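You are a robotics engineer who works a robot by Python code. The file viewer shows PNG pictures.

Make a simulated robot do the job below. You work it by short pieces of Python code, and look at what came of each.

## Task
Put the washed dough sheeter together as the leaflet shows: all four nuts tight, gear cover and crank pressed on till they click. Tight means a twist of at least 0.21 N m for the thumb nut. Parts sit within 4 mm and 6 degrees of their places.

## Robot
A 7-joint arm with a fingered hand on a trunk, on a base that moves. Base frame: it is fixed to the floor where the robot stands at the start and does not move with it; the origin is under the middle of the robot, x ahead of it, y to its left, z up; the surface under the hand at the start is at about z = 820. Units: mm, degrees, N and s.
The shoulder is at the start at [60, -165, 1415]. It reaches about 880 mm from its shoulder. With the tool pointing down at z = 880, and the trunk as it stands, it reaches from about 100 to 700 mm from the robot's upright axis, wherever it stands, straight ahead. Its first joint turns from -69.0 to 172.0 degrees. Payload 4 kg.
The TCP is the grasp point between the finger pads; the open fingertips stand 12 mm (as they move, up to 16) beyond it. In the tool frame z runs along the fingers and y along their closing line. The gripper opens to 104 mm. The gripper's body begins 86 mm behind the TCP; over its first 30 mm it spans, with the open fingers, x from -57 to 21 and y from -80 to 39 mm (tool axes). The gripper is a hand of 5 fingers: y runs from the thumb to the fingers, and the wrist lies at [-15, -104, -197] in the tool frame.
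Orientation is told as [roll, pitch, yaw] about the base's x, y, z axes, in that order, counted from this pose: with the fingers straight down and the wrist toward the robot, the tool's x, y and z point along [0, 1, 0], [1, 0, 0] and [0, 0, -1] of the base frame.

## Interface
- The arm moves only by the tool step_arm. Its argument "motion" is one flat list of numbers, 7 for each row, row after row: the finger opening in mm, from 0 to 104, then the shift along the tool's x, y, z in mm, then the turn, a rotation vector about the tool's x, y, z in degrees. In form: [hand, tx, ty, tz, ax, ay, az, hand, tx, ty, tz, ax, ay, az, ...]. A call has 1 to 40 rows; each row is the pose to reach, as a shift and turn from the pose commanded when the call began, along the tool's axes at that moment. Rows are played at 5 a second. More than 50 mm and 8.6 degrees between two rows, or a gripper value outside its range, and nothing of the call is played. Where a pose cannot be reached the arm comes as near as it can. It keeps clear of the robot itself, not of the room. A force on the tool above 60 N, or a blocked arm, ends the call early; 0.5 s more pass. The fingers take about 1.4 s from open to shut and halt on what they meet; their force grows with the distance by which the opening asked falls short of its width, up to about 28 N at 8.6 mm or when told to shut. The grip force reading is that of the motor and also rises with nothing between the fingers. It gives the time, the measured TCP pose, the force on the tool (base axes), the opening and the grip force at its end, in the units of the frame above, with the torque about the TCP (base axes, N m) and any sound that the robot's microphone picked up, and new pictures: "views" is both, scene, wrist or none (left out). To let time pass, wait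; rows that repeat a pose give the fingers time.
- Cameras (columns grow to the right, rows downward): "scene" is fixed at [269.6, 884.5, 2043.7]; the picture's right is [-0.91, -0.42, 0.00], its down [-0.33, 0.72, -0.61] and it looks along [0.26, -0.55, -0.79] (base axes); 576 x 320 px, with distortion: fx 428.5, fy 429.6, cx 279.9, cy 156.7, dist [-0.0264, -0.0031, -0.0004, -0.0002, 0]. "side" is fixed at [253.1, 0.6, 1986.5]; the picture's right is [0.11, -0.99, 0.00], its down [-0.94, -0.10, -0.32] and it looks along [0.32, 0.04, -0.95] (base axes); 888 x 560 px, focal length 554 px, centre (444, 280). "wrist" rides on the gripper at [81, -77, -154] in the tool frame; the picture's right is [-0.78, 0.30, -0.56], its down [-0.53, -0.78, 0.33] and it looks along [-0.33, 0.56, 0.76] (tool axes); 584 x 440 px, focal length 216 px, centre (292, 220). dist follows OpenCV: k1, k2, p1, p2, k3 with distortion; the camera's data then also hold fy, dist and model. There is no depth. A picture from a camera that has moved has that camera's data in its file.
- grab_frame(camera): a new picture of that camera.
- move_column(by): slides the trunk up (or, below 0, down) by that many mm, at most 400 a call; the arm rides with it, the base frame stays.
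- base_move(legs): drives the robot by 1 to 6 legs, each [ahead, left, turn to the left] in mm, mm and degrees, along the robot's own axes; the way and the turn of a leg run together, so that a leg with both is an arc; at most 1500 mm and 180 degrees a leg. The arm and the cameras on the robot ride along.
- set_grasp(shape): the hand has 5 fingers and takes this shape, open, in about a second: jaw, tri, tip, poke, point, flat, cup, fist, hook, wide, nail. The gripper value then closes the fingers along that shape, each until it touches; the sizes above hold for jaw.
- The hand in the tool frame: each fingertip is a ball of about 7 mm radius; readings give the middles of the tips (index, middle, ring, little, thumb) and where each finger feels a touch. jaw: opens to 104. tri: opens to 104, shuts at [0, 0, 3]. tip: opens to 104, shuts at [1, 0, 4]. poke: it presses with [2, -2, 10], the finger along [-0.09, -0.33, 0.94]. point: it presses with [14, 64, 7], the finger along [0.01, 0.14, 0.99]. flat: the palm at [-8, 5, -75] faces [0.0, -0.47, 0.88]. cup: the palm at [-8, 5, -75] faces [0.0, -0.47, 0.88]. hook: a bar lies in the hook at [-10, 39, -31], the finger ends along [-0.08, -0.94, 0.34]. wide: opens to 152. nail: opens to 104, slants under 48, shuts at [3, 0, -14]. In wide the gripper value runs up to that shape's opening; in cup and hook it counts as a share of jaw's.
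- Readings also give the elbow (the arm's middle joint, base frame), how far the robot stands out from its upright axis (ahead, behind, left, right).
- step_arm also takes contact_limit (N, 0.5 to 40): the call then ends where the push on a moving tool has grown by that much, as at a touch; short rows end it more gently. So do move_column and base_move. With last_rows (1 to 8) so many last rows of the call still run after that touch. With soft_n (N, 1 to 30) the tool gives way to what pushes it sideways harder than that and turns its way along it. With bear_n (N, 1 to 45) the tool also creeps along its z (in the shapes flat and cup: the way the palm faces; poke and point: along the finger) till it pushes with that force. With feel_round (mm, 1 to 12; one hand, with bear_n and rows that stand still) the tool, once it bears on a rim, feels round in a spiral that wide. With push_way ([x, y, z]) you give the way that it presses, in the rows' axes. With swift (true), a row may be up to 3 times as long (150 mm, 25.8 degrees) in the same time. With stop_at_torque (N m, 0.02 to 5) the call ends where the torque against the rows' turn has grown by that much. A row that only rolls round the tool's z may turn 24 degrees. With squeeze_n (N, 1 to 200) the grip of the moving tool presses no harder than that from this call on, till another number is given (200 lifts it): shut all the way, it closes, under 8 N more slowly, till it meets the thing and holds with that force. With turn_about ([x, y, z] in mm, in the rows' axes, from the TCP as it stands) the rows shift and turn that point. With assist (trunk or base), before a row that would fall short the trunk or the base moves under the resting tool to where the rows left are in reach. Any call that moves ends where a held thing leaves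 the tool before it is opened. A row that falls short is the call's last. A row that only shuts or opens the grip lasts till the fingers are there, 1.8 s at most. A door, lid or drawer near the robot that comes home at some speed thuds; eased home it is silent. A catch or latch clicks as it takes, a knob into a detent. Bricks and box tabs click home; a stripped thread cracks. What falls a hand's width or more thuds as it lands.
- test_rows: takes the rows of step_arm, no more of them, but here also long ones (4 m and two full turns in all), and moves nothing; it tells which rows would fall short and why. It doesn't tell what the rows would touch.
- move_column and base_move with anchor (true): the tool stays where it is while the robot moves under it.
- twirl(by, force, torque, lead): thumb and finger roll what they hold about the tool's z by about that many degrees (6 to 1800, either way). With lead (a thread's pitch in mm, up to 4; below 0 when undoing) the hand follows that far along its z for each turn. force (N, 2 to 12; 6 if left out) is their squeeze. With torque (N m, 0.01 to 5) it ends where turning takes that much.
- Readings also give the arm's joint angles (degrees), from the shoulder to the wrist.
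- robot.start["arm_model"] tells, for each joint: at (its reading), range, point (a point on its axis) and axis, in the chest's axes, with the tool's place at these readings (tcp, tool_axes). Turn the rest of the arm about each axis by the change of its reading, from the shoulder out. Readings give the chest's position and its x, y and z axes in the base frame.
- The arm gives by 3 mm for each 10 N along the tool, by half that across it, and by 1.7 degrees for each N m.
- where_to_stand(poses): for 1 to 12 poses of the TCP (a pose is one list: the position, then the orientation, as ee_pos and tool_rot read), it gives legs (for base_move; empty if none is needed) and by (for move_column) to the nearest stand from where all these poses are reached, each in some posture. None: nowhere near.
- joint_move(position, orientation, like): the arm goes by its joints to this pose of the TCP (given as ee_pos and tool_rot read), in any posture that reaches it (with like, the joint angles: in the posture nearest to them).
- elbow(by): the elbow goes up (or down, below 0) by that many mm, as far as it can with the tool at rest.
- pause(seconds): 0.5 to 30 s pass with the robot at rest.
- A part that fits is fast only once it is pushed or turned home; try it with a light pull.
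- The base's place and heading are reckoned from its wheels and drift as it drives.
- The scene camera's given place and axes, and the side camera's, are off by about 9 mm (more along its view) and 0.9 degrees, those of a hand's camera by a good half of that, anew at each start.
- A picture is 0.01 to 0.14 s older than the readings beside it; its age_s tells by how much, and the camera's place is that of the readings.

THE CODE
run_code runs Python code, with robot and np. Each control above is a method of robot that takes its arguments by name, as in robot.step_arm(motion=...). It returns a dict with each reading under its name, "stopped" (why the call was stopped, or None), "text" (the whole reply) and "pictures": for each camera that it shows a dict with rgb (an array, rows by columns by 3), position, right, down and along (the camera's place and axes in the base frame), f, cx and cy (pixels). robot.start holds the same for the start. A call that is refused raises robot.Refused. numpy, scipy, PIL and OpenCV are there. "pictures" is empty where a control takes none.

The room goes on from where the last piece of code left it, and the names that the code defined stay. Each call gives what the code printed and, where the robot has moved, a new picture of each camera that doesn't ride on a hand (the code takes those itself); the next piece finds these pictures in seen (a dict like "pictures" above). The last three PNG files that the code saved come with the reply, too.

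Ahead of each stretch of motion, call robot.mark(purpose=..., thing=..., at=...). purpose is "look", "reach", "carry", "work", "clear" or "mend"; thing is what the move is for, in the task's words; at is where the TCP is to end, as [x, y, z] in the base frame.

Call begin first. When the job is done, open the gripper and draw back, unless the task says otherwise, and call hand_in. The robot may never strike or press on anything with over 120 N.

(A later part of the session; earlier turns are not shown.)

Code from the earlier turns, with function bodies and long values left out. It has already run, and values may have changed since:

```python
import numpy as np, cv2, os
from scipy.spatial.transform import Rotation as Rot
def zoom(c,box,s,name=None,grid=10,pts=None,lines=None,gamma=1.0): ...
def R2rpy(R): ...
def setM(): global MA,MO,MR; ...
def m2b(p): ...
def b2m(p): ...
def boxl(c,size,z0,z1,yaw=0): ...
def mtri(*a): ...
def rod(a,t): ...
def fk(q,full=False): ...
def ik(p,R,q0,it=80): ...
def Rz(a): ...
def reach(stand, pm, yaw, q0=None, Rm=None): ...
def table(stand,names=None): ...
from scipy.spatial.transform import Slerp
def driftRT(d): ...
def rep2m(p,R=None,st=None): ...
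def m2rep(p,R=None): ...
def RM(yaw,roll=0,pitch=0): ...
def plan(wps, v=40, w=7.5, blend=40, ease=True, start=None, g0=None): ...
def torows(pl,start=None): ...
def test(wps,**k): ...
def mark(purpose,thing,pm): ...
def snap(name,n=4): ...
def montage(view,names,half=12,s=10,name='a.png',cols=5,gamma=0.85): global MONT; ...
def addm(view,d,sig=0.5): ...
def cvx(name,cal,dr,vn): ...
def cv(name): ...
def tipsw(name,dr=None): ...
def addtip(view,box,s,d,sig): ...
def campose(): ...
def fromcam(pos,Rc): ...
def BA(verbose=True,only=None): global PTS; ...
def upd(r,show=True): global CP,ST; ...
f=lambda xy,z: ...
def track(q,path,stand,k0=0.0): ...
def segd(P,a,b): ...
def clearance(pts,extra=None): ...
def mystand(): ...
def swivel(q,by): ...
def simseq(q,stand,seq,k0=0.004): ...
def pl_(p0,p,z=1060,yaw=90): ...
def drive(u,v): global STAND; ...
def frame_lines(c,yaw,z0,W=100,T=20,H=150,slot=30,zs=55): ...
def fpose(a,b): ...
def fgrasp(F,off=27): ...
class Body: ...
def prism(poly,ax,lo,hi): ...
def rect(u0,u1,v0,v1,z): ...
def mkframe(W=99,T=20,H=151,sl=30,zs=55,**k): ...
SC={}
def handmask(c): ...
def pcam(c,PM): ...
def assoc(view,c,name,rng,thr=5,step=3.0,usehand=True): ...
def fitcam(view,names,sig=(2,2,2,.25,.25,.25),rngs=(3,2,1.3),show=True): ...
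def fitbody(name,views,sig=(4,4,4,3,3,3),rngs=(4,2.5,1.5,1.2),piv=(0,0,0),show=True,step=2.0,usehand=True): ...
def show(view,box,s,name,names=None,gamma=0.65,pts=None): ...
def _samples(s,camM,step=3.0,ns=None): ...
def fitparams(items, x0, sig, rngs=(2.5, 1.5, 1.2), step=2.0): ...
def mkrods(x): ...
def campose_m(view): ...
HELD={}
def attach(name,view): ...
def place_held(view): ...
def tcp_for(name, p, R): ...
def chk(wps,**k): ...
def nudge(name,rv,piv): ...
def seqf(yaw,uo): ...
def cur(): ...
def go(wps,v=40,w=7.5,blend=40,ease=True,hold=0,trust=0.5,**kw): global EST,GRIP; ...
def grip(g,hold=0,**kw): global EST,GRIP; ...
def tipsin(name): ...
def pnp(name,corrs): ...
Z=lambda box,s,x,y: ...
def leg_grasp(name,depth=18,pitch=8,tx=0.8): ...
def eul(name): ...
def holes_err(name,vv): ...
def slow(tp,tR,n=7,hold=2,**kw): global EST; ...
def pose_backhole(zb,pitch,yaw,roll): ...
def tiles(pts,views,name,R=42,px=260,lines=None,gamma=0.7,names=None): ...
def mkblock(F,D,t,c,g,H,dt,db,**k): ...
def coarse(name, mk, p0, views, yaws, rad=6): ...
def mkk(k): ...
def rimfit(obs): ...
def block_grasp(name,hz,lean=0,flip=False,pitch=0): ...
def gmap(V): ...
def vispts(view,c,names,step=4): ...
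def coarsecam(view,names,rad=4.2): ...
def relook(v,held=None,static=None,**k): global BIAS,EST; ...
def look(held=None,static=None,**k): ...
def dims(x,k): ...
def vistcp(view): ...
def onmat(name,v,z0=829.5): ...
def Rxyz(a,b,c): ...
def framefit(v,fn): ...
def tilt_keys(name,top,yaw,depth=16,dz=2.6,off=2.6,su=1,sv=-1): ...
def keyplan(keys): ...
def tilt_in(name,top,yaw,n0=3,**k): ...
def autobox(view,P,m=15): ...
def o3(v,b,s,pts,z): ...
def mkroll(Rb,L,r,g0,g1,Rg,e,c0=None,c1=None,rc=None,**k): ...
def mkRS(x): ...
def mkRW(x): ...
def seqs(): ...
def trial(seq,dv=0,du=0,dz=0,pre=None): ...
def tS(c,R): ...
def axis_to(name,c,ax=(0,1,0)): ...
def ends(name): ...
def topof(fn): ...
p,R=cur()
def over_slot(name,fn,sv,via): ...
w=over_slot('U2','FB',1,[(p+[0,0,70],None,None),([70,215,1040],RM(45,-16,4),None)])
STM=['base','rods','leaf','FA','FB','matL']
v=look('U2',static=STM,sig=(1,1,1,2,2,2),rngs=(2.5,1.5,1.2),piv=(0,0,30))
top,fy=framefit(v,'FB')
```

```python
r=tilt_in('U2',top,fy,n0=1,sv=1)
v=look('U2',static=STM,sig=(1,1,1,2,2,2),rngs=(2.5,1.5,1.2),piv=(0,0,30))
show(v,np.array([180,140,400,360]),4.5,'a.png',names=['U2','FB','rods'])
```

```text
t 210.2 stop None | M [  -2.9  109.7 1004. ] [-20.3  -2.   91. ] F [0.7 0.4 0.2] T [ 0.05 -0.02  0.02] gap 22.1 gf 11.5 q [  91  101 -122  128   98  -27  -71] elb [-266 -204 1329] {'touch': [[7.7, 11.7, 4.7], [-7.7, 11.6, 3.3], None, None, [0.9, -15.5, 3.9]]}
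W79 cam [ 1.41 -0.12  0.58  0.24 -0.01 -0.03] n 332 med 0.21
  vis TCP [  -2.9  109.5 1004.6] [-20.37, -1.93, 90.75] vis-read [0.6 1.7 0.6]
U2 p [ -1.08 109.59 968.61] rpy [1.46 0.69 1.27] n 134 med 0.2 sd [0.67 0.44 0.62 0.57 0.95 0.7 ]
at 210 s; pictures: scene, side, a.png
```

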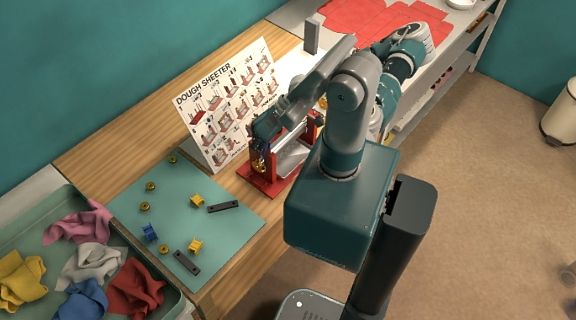

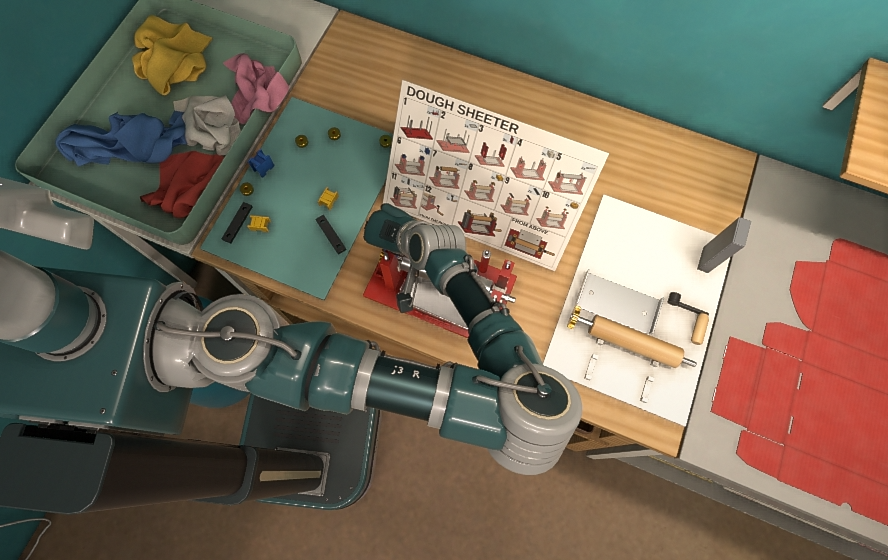

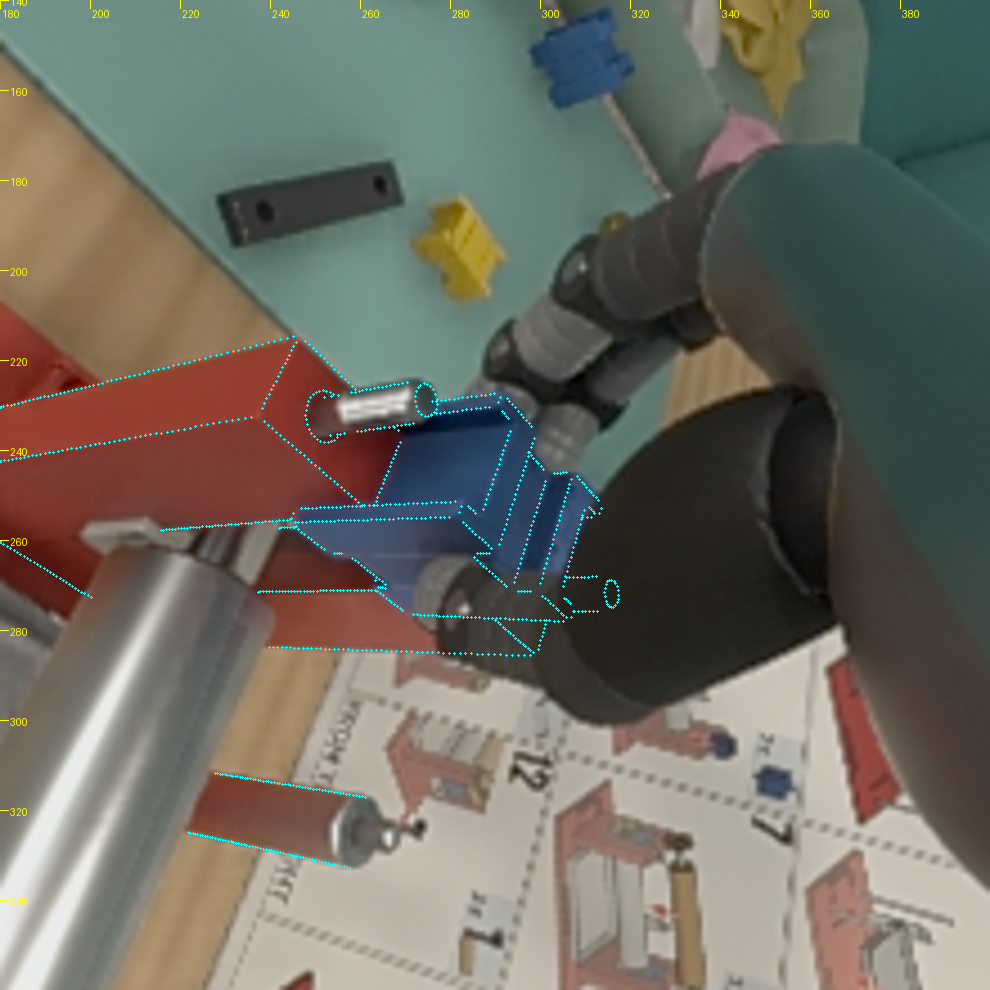

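```python
p1,R1=tcp_for('U2',(top[0],top[1]-0.2,919.5),Rz(fy)); p,R=cur()
R1=Slerp([0,1],Rot.from_matrix([R,R1]))(0.5).as_matrix()
r=go([(p1,R1,None)],v=20,contact_limit=4,hold=1)
v=look('U2',static=STM+['RS'],sig=(1,1,1,1,1,1),rngs=(2,1.5,1.2),piv=(0,0,30))
show(v,np.array([180,140,400,360]),4.5,'a.png',names=['U2','FB','rods'])
```

```text
t 212.8 stop None | M [ -1.5 109.6 957.6] [-20.8  -1.3  90.6] F [0.6 1.2 0.7] T [-0.05 -0.    0.  ] gap 21.9 gf 12.2 q [  85   94 -128  123   96  -16  -72] elb [-227 -198 1337] {'touch': [[8.4, 13.0, 3.6], [-9.3, 13.0, 3.7], None, None, [1.0, -15.7, 3.2]]}
W80 cam [ 0.79 -2.12 -0.7   0.23 -0.15  0.09] n 276 med 0.23
  vis TCP [ -2.3 109.3 958.6] [-21.13, -1.13, 90.34] vis-read [-0.3  1.6  1.4]
U2 p [ -1.03 108.84 923.23] rpy [-0.52  1.06  0.99] n 99 med 0.21 sd [1.21 0.82 1.04 0.76 1.22 0.8 ]
at 213 s; pictures: scene, side, a.png
```

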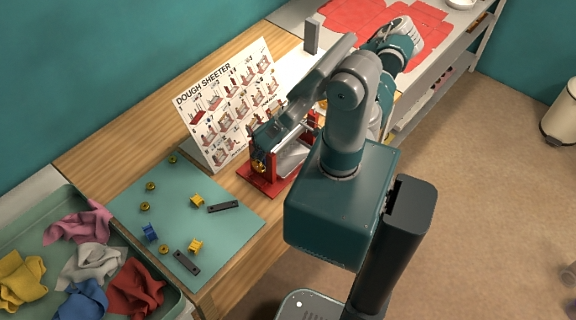

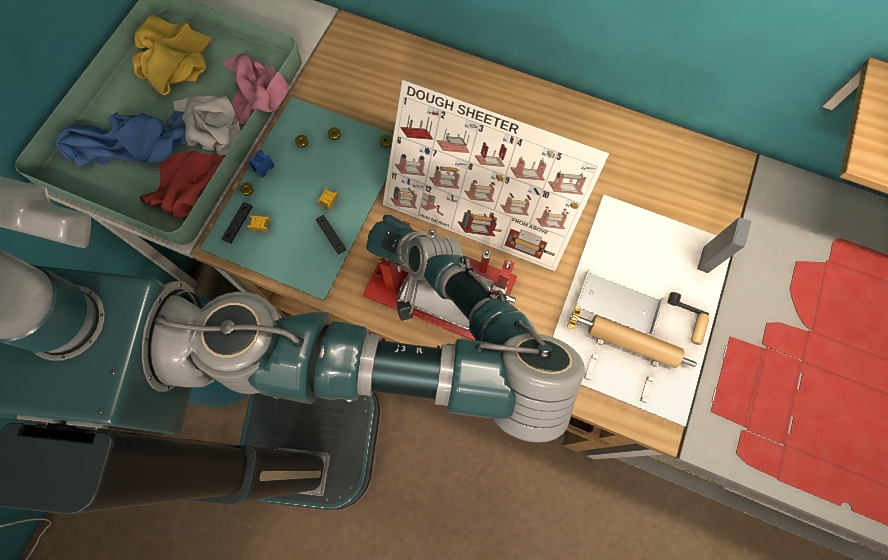

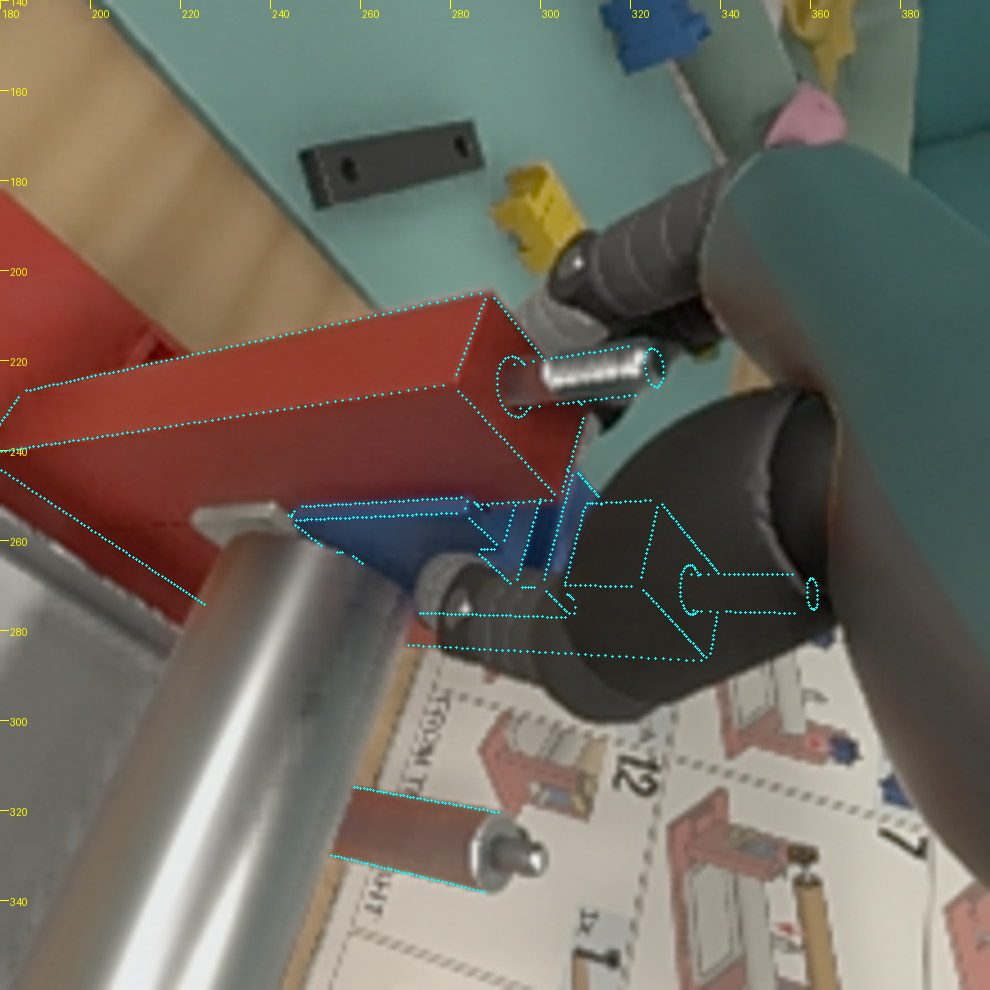

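```python
mark('clear','first blue block',[0,110,1045])
r=grip(42); HELD.clear(); SC['U2'].p=np.array([0,109.6,916.]); SC['U2'].R=np.eye(3)
v=look(static=STM+['RS']); fitbody('U2',[v],sig=(.5,.5,3,.5,.5,1),rngs=(3,2,1.2))
show(v,np.array([180,140,400,360]),4.5,'a.png',names=['U2','FB','W1'])
g,Rg=block_grasp('U1',33,20,False,-8); print(g,R2rpy(Rg)); p,R=cur()
w1=[([p[0],p[1],1040],None,None)]
w2=[([15,170,1052],None,None),(g+[-15,-45,140],Rg,46),(g+[0,0,48],Rg,46)]
chk(w1+w2+[(g,None,None)],v=45)
```

```text
t 215.0 stop None | M [ -2.  109.8 957.8] [-20.9  -1.4  90.6] F [-0.4 -0.2  0.1] T [-0.02  0.    0.02] gap 42.1 gf 0.1 q [  85   94 -128  123   95  -16  -71] elb [-226 -195 1333] {'mean force': [0.11, 0.74, -0.08]}
W81 cam [ 1.79 -0.78 -1.05  0.22 -0.06  0.27] n 298 med 0.23
  vis TCP [ -2.1 109.6 957.8] [-21.13, -1.18, 90.43] vis-read [-0.   1.5  1. ]
U2 p [ -0.13 109.72 916.94] rpy [-0.03 -0.16  0.63] n 116 med 0.24 sd [0.59 0.45 0.64 0.42 0.62 0.75]
[110.09894187 505.40308852 865.82557774] [-20.          -8.          74.23704124]
rows 15 err 0 clear 85 lim 11 [ 56  22 -95  82  15 -33  34] | every row is in reach
at 215 s; pictures: scene, side, a.png
```

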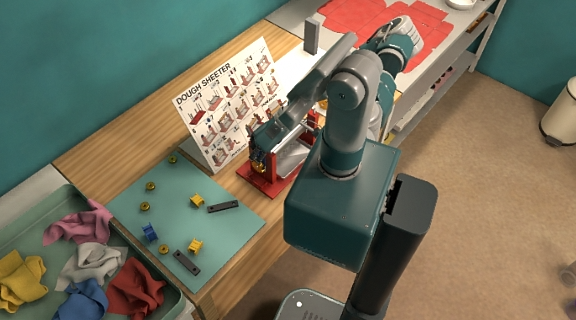

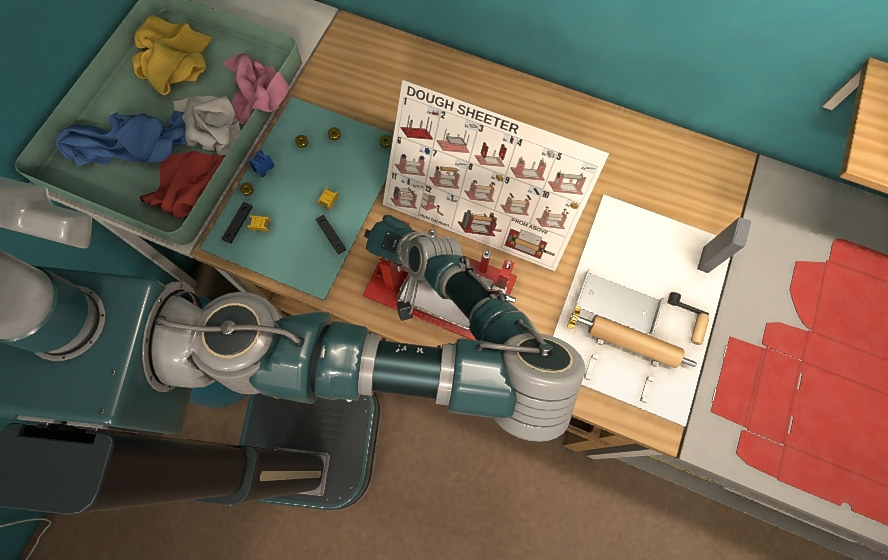

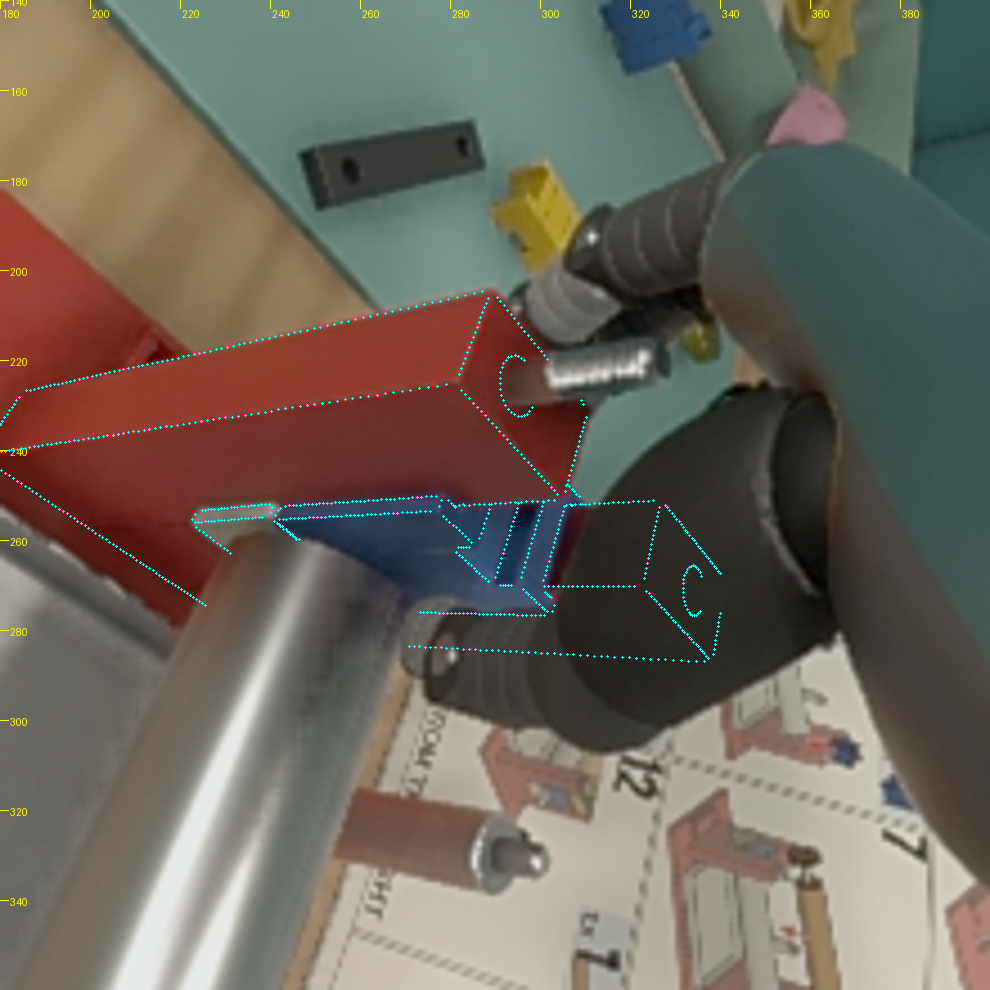

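```python
r=go(w1,v=42)
mark('reach','second blue block',g)
r=go(w2,v=45,hold=2)
v=look(); fitbody('U1',[v],sig=(2,2,.2,.2,.2,3),rngs=(2,1.5,1.2))
show(v,np.array([120,60,420,360]),3.6,'a.png',names=['U1','Y2','matL'])
```

```text
t 216.8 stop None | M [  -2.6  108.4 1039.7] [-20.8  -1.3  90.6] F [0.4 0.  0.4] T [-0.01  0.01 -0.02] gap 42.1 gf 0.1 q [  89  103 -115  132   96  -32  -66] elb [-275 -209 1336] {}
t 221.0 stop None | M [110.7 507.  912.5] [-19.9  -7.8  74.2] F [ 0.   0.  -0.1] T [ 0.    0.05 -0.01] gap 43.9 gf 0.0 q [ 61  24 -96  90  20 -38  33] elb [ -14   93 1188] {'mean force': [0.08, 0.18, -0.09]}
W82 cam [ 0.42  0.59  1.06 -0.05 -0.08  0.01] n 248 med 0.23
  vis TCP [112.6 506.7 910.2] [-19.95, -7.84, 74.19] vis-read [ 1.9  1.2 -1.3]
U1 p [110.75 504.61 829.47] rpy [ -0.11  -0.04 -15.47] n 256 med 0.2 sd [0.34 0.21 0.24 0.34 0.19 0.44]
at 221 s; pictures: scene, side, a.png
```

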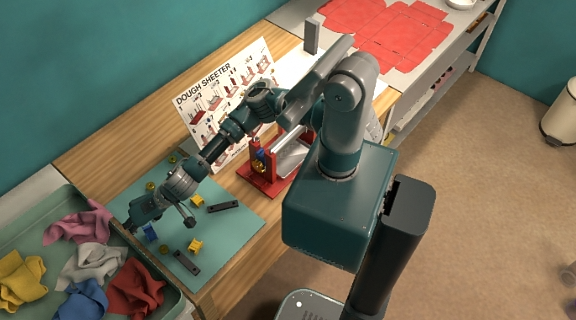

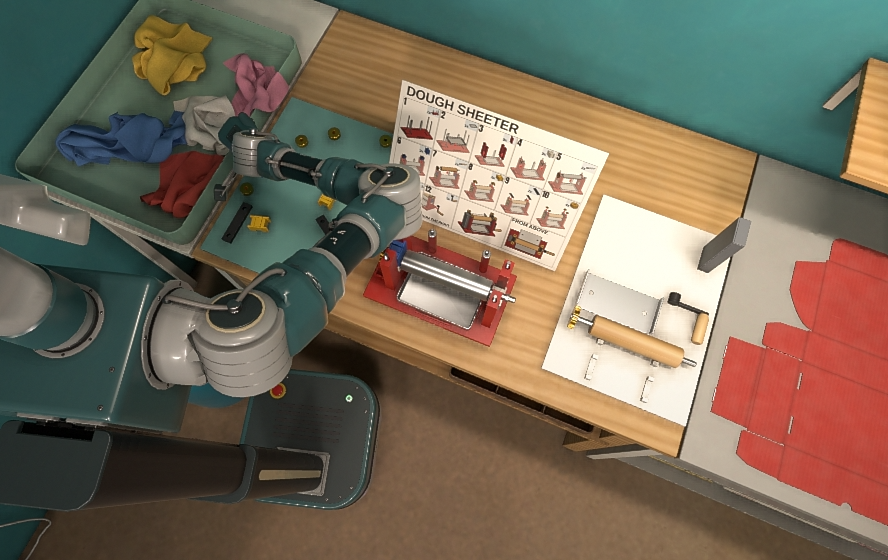

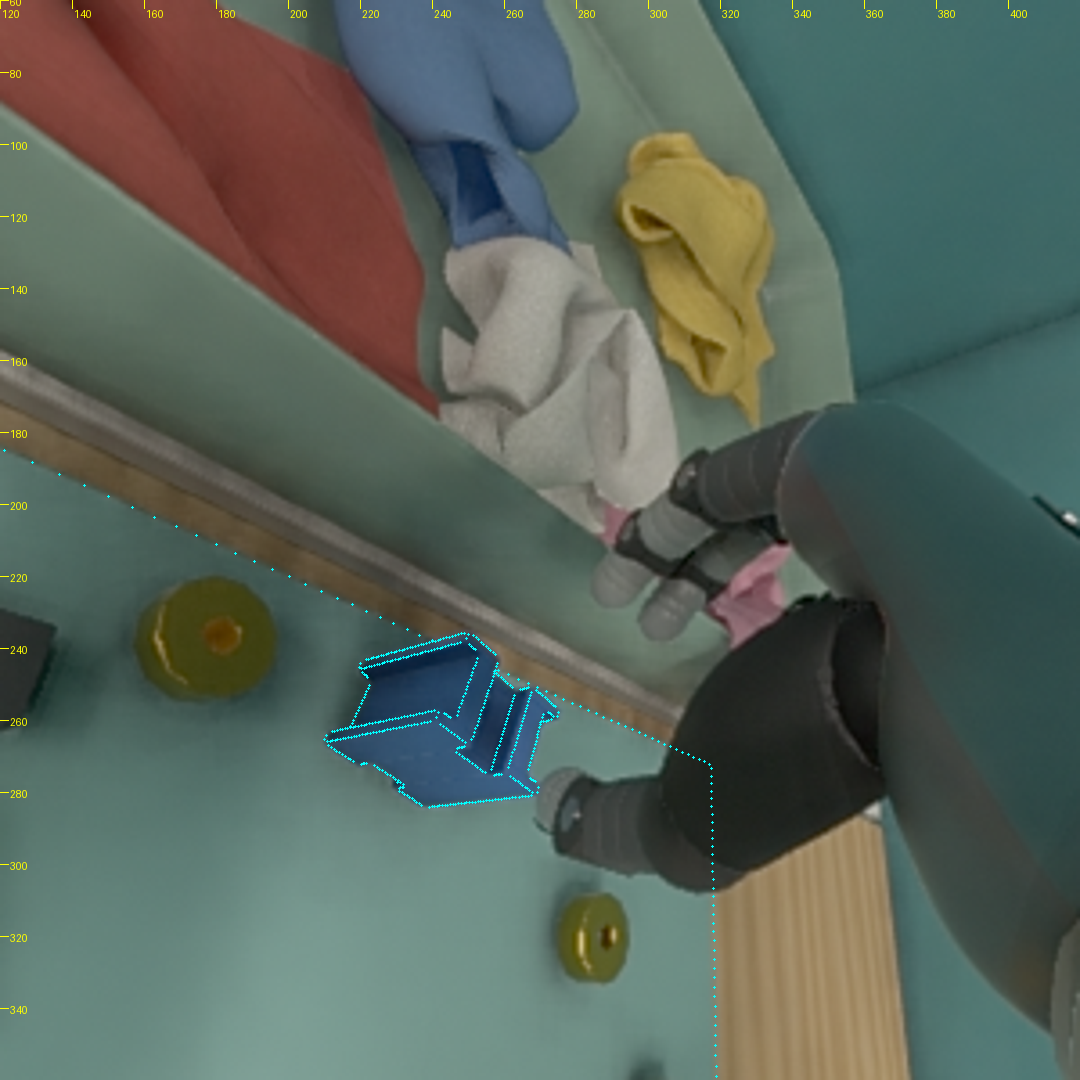

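```python
g,Rg=block_grasp('U1',33,20,False,-8)
r=go([(g+[0,0,25],Rg,None),(g,Rg,None)],v=22,blend=10,hold=1,contact_limit=4)
v=look(); tipsin('U1')
if r['stopped'] is None and np.linalg.norm(cur()[0]-g)<3.5:
    r=grip(0,squeeze_n=12)
    STATIC=['base','rods','matL','leaf','Y1','Y2','FB']
    v=look(); fitbody('U1',[v],sig=(2,2,1,4,2,4),rngs=(3,2,1.2),piv=(0,0,30)); attach('U1',v); tipsin('U1')
show(v,np.array([200,160,360,320]),6,'a.png',names=['U1'])
```

```text
t 223.2 stop None | M [109.7 505.3 864.6] [-19.9  -7.8  74.2] F [ 0.6 -0.5  0.1] T [-0.01  0.02 -0.02] gap 43.9 gf 0.0 q [ 56  22 -95  84  15 -34  34] elb [ -29  100 1159] {}
W83 cam [ 0.57  0.87  0.32 -0.05 -0.14 -0.05] n 219 med 0.24
  vis TCP [109.8 505.  864.9] [-20.02, -7.85, 74.2] vis-read [ 1.2  1.1 -0.1]
tips in U1 [[-7.8, 29.3, 32.6], [9.6, 28.7, 39.1], [3.4, -15.2, 95.2], [11.1, -17.9, 104.8], [-0.5, -30.1, 28.6]] touch []
t 224.6 stop None | M [109.8 504.9 865.1] [-19.9  -7.8  74.2] F [0.3 0.1 0.1] T [-0.01 -0.    0.02] gap 21.1 gf 12.2 q [ 56  22 -95  84  15 -34  34] elb [ -31  100 1159] {'mean force': [0.12, 0.23, 0.27], 'touch': [[9.9, 10.7, 4.7], [-9.0, 11.6, 3.8], None, None, [-0.1, -16.9, 4.5]]}
W84 cam [ 0.68  0.72  0.48 -0.02 -0.05 -0.  ] n 74 med 0.25
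  vis TCP [109.8 504.9 865. ] [-19.98, -7.73, 74.2] vis-read [ 1.2  1.2 -0.3]
U1 p [111.08 502.09 828.36] rpy [ -0.45  -0.12 -17.24] n 162 med 0.2 sd [1.02 0.51 0.85 0.61 0.93 0.71]
tips in U1 [[-9.0, 18.9, 31.7], [8.4, 18.5, 38.3], [2.7, -13.2, 96.8], [10.9, -16.4, 106.6], [-0.2, -20.4, 30.6]] touch [[-10.0, 13.5, 30.5], [7.5, 13.8, 37.8], None, None, [0.0, -14.0, 30.1]]
at 225 s; pictures: scene, side, a.png
```

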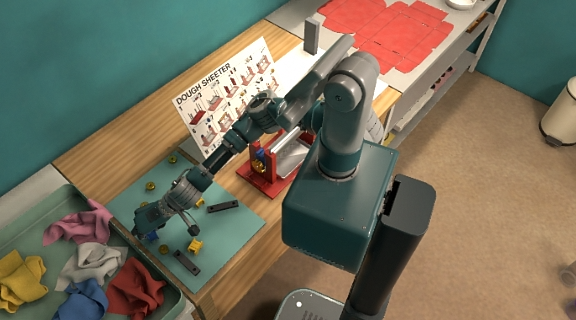

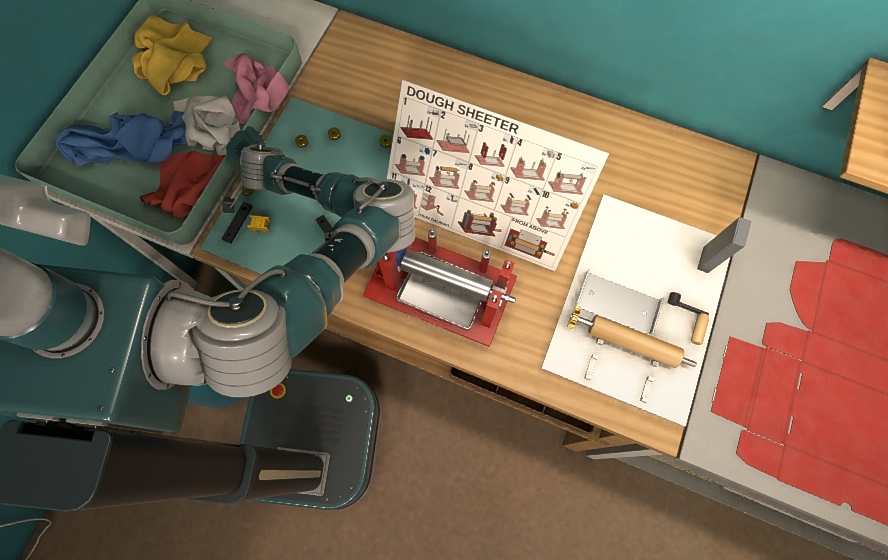

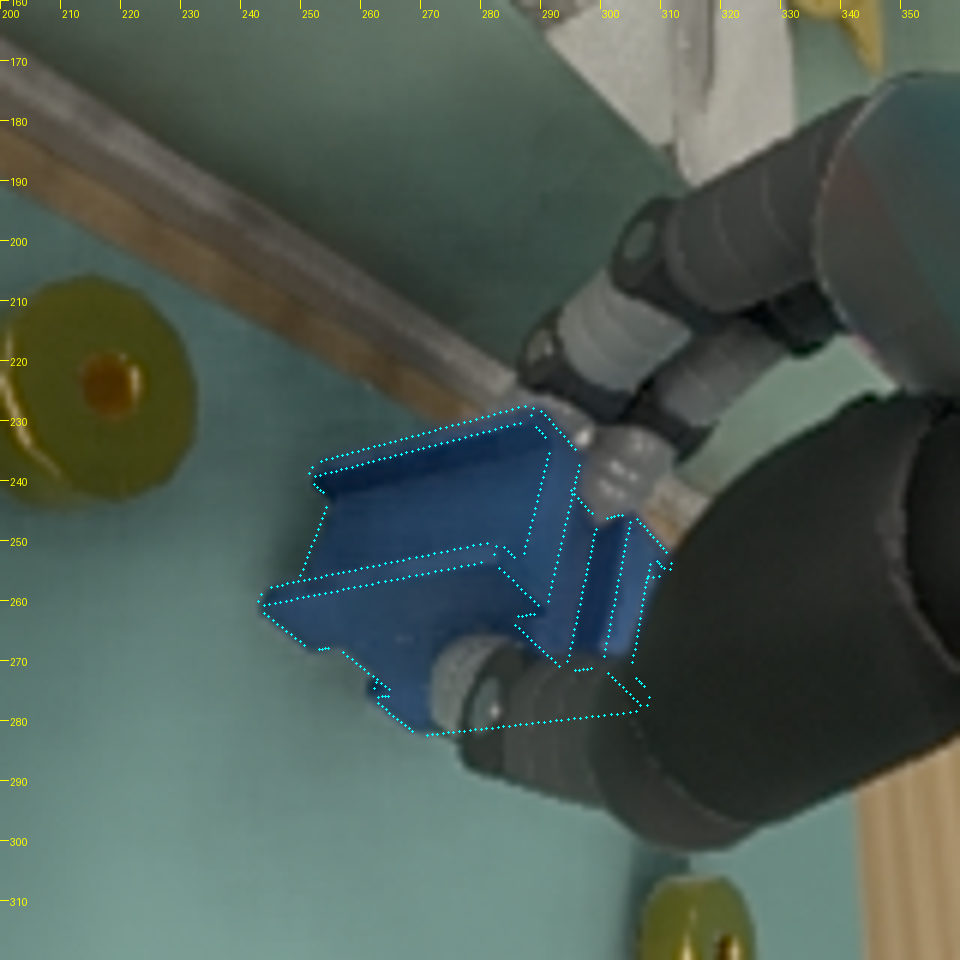

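```python
p,R=cur()
via=[(p+[0,-3,70],None,None),([70,330,1040],RM(80,-17,-3),None),([15,170,1075],RM(86,-14,0),None),([3,-60,1075],RM(90,-12,2),None)]
top,fy=topof('FA')
for sv in(1,-1):
    w=over_slot('U1','FA',sv,via); K=tilt_keys('U1',top,fy,sv=sv)
    print(sv,np.round(w[-1][0],1),np.round(R2rpy(w[-1][1]),1)); chk(w,v=45,w=8); chk(w+[(k[0][0],k[0][1],None) for k in K]+[(K[-1][0][0]-[0,0,50],None,None)],v=45,w=8)
```

```text
1 [   2.1  -98.7 1034.6] [-11.6   3.6  91.8]
rows 19 err 0 clear 93 lim 12 [  87  111 -107  101  125  -62 -105] | every row is in reach
rows 22 err 0 clear 74 lim 12 [ 102  110 -135   87  146  -58 -135] | every row is in reach
-1 [   2.2 -118.2 1035.4] [-11.7 -20.2  88.4]
rows 21 err 0 clear 93 lim 12 [ 102  109 -125   80  151  -77 -124] | every row is in reach
rows 24 err 0 clear 74 lim 11 [ 103  110 -136   87  146  -58 -135] | every row is in reach
at 225 s; pictures: scene, side
```

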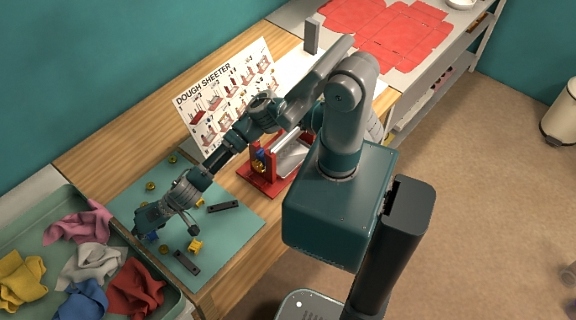

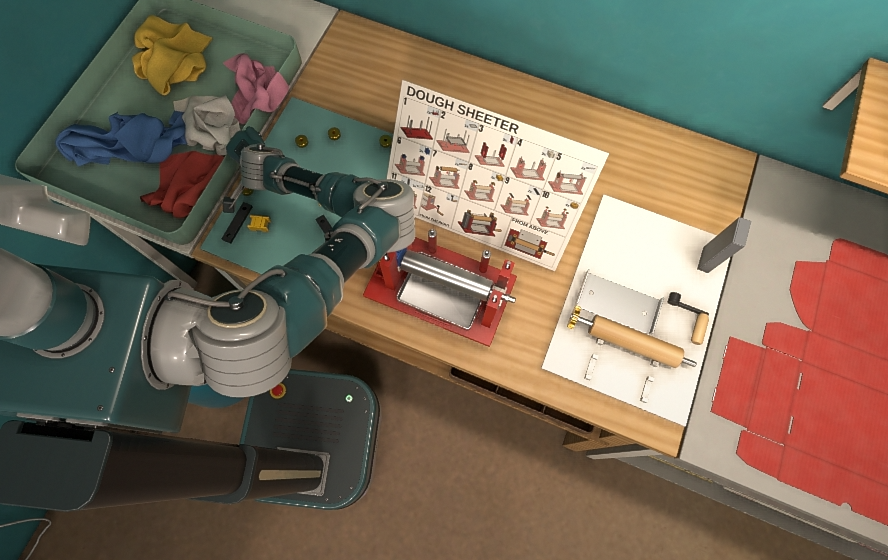

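```python
mark('carry','second blue block',[0,-110,955])
r=go(over_slot('U1','FA',1,via),v=45,w=8,hold=2)
STM=['base','rods','leaf','FA','FB','matL','RS']
v=look('U1',static=STM,sig=(1,1,1,2,2,2),rngs=(2.5,1.5,1.2),piv=(0,0,30)); tipsin('U1')
top,fy=framefit(v,'FA')
show(v,np.array([180,140,400,360]),4.5,'a.png',names=['U1','FA','rods','RS'])
```

```text
t 228.9 stop None | M [   2.5 -101.1 1032.4] [-11.7   3.1  92.3] F [-0.4 -0.2  0. ] T [ 0.02  0.01 -0.02] gap 21.4 gf 11.6 q [  96  113 -111  102  121  -66 -103] elb [-331 -207 1326] {'mean force': [-0.44, 0.15, -0.68], 'touch': [[9.2, 11.2, 3.1], [-9.4, 11.0, 3.8], None, None, [-0.2, -17.0, 3.1]]}
W85 cam [ 1.05 -1.31  0.44  0.06 -0.01 -0.14] n 865 med 0.24
  vis TCP [   0.4  -99.5 1032.4] [-11.7, 3.01, 92.13] vis-read [-0.9  2.7 -0.3]
U1 p [  -3.16 -108.31  997.86] rpy [-10.47   9.28  -1.22] n 168 med 0.16 sd [0.58 0.5  1.   0.63 0.72 0.64]
tips in U1 [[-9.4, 19.0, 30.1], [7.7, 19.1, 37.3], [-2.2, -10.6, 103.7], [6.8, -12.6, 114.6], [0.4, -18.7, 29.9]] touch [[-10.2, 13.9, 30.8], [7.4, 13.8, 36.9], None, None, [-0.1, -14.0, 30.8]]
FA p [   0.08 -110.73  835.7 ] rpy [-0.16  0.15 -0.36] n 242 med 0.17 sd [0.3  0.33 0.2  0.14 0.11 0.23]
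at 229 s; pictures: scene, side, a.png
```

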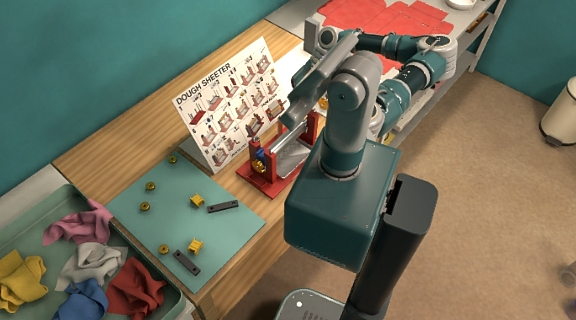

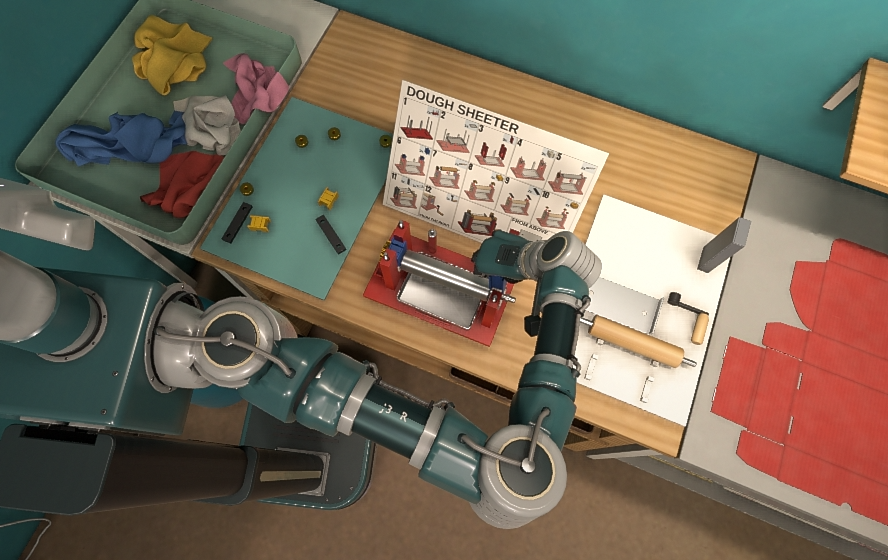

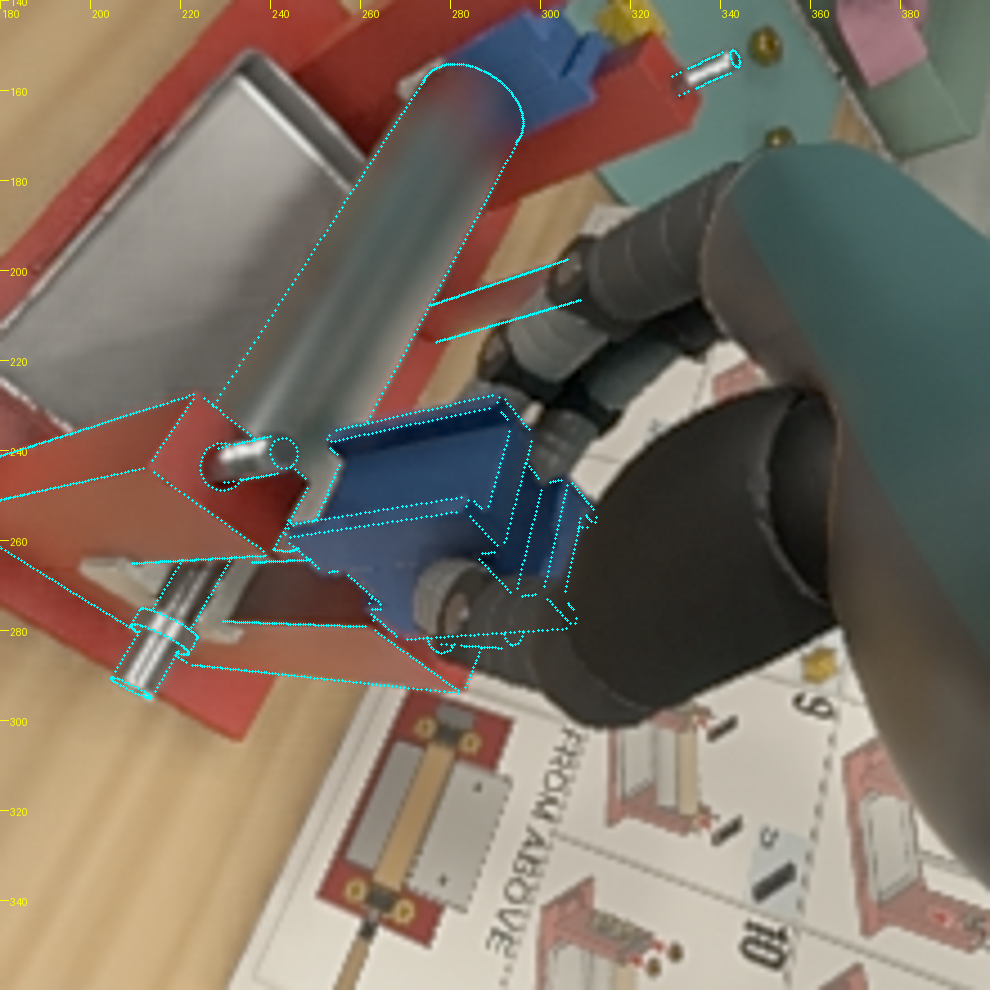

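```python
r=tilt_in('U1',top,fy,n0=2,sv=1)
v=look('U1',static=STM,sig=(1,1,1,2,2,2),rngs=(2.5,1.5,1.2),piv=(0,0,30))
show(v,np.array([180,140,400,360]),4.5,'a.png',names=['U1','FA','rods'])
```

```text
t 232.0 stop stopped in row 13: the force on the tool changed by as much as was asked; the commanded pose now lies on the row's line, as far along as the tool got | M [   2.2 -109.9 1018.9] [-21.8  -7.1  92.3] F [-0.6 -1.2 -0.2] T [-0.04 -0.03  0.02] gap 19.5 gf 11.8 q [ 102  117 -121   95  134  -64 -122] elb [-356 -202 1304] {'touch': [[8.2, 11.7, 4.4], [-8.4, 11.5, 3.9], None, None, [-1.3, -15.7, 3.2]], 'stopped in row 13': "the force on the tool changed by as much as was asked; the commanded pose now lies on the row's line, as far along as the tool got"}
W86 cam [-0.27 -1.58 -0.4   0.09 -0.18 -0.01] n 843 med 0.28
  vis TCP [   0.9 -109.8 1019. ] [-21.92, -7.07, 92.24] vis-read [-1.3  2.2 -0.2]
U1 p [   2.48 -110.    983.7 ] rpy [3.85 0.27 0.13] n 155 med 0.25 sd [0.75 0.7  0.63 1.01 1.18 0.75]
at 232 s; pictures: scene, side, a.png
```

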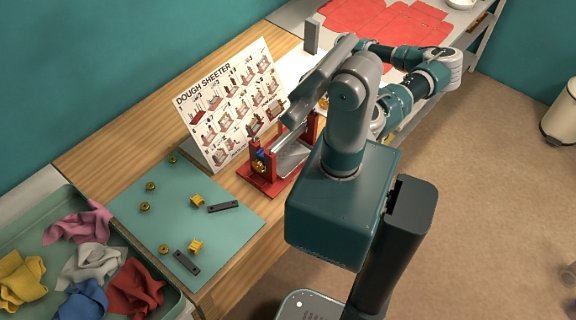

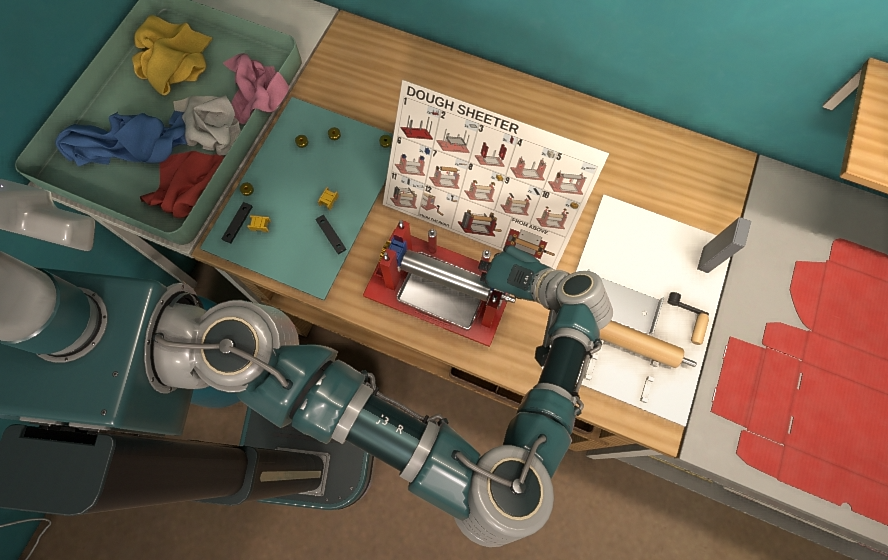

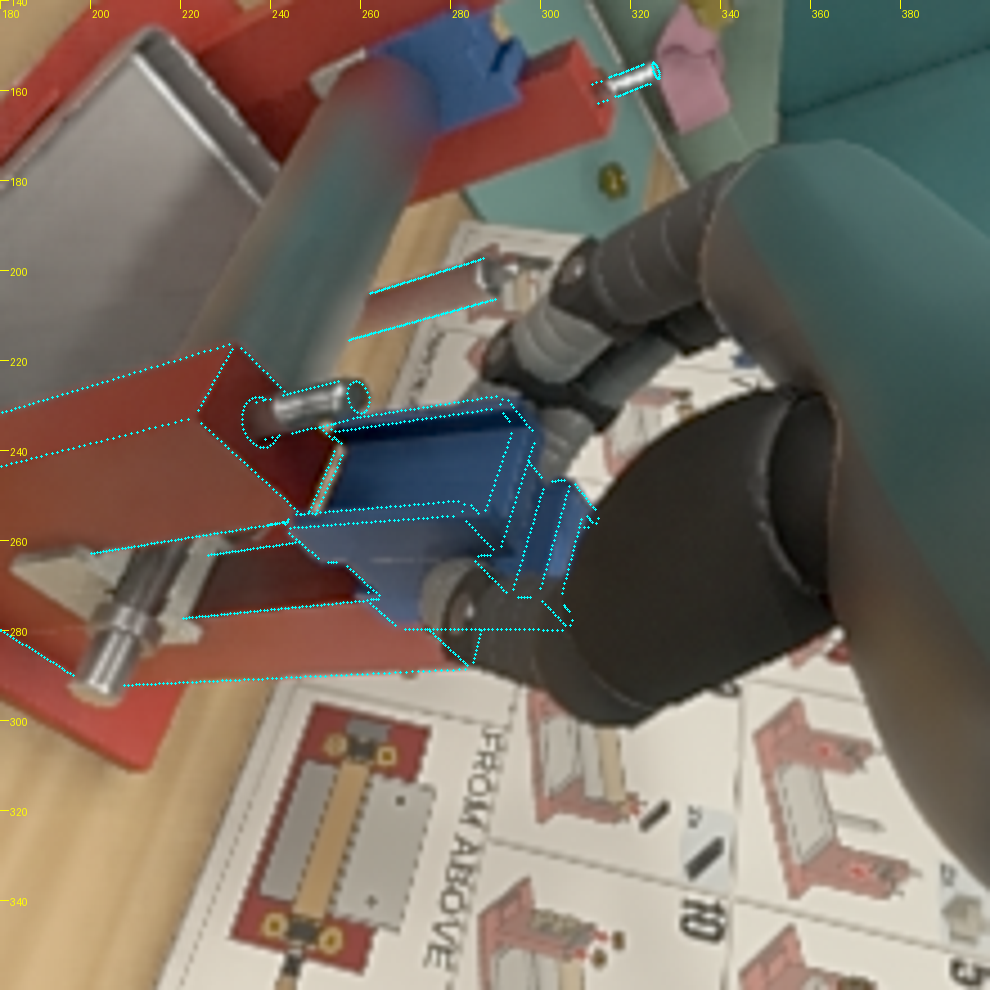

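```python
top,fy=framefit(v,'FA'); print(top,fy)
fitbody('U1',[v],sig=(1,1,1,2,2,2),rngs=(1.5,1.2,1.0),piv=(0,0,0)); attach('U1',v); tipsin('U1')
show(v,np.array([225,215,325,295]),11,'a.png',names=['U1','FA'])
zoom(cv(v),np.array([225,215,325,295]),11,'b.png',gamma=0.6)
```

```text
FA p [   0.31 -110.62  835.7 ] rpy [-0.18  0.15 -0.25] n 224 med 0.14 sd [0.25 0.24 0.2  0.11 0.08 0.24]
[   0.69379448 -110.16918601  984.69934085] -0.2505270447723147
U1 p [   2.01 -110.02  984.19] rpy [ 5.32 -0.2   0.11] n 152 med 0.24 sd [0.72 0.58 0.73 1.13 1.25 0.71]
tips in U1 [[-6.9, 18.9, 28.6], [7.5, 20.7, 33.0], [-1.7, -2.3, 103.8], [7.6, -4.5, 114.7], [1.5, -17.9, 32.2]] touch [[-7.4, 15.2, 27.9], [7.9, 15.3, 34.5], None, None, [2.0, -12.0, 31.7]]
at 232 s; pictures: a.png, b.png
```

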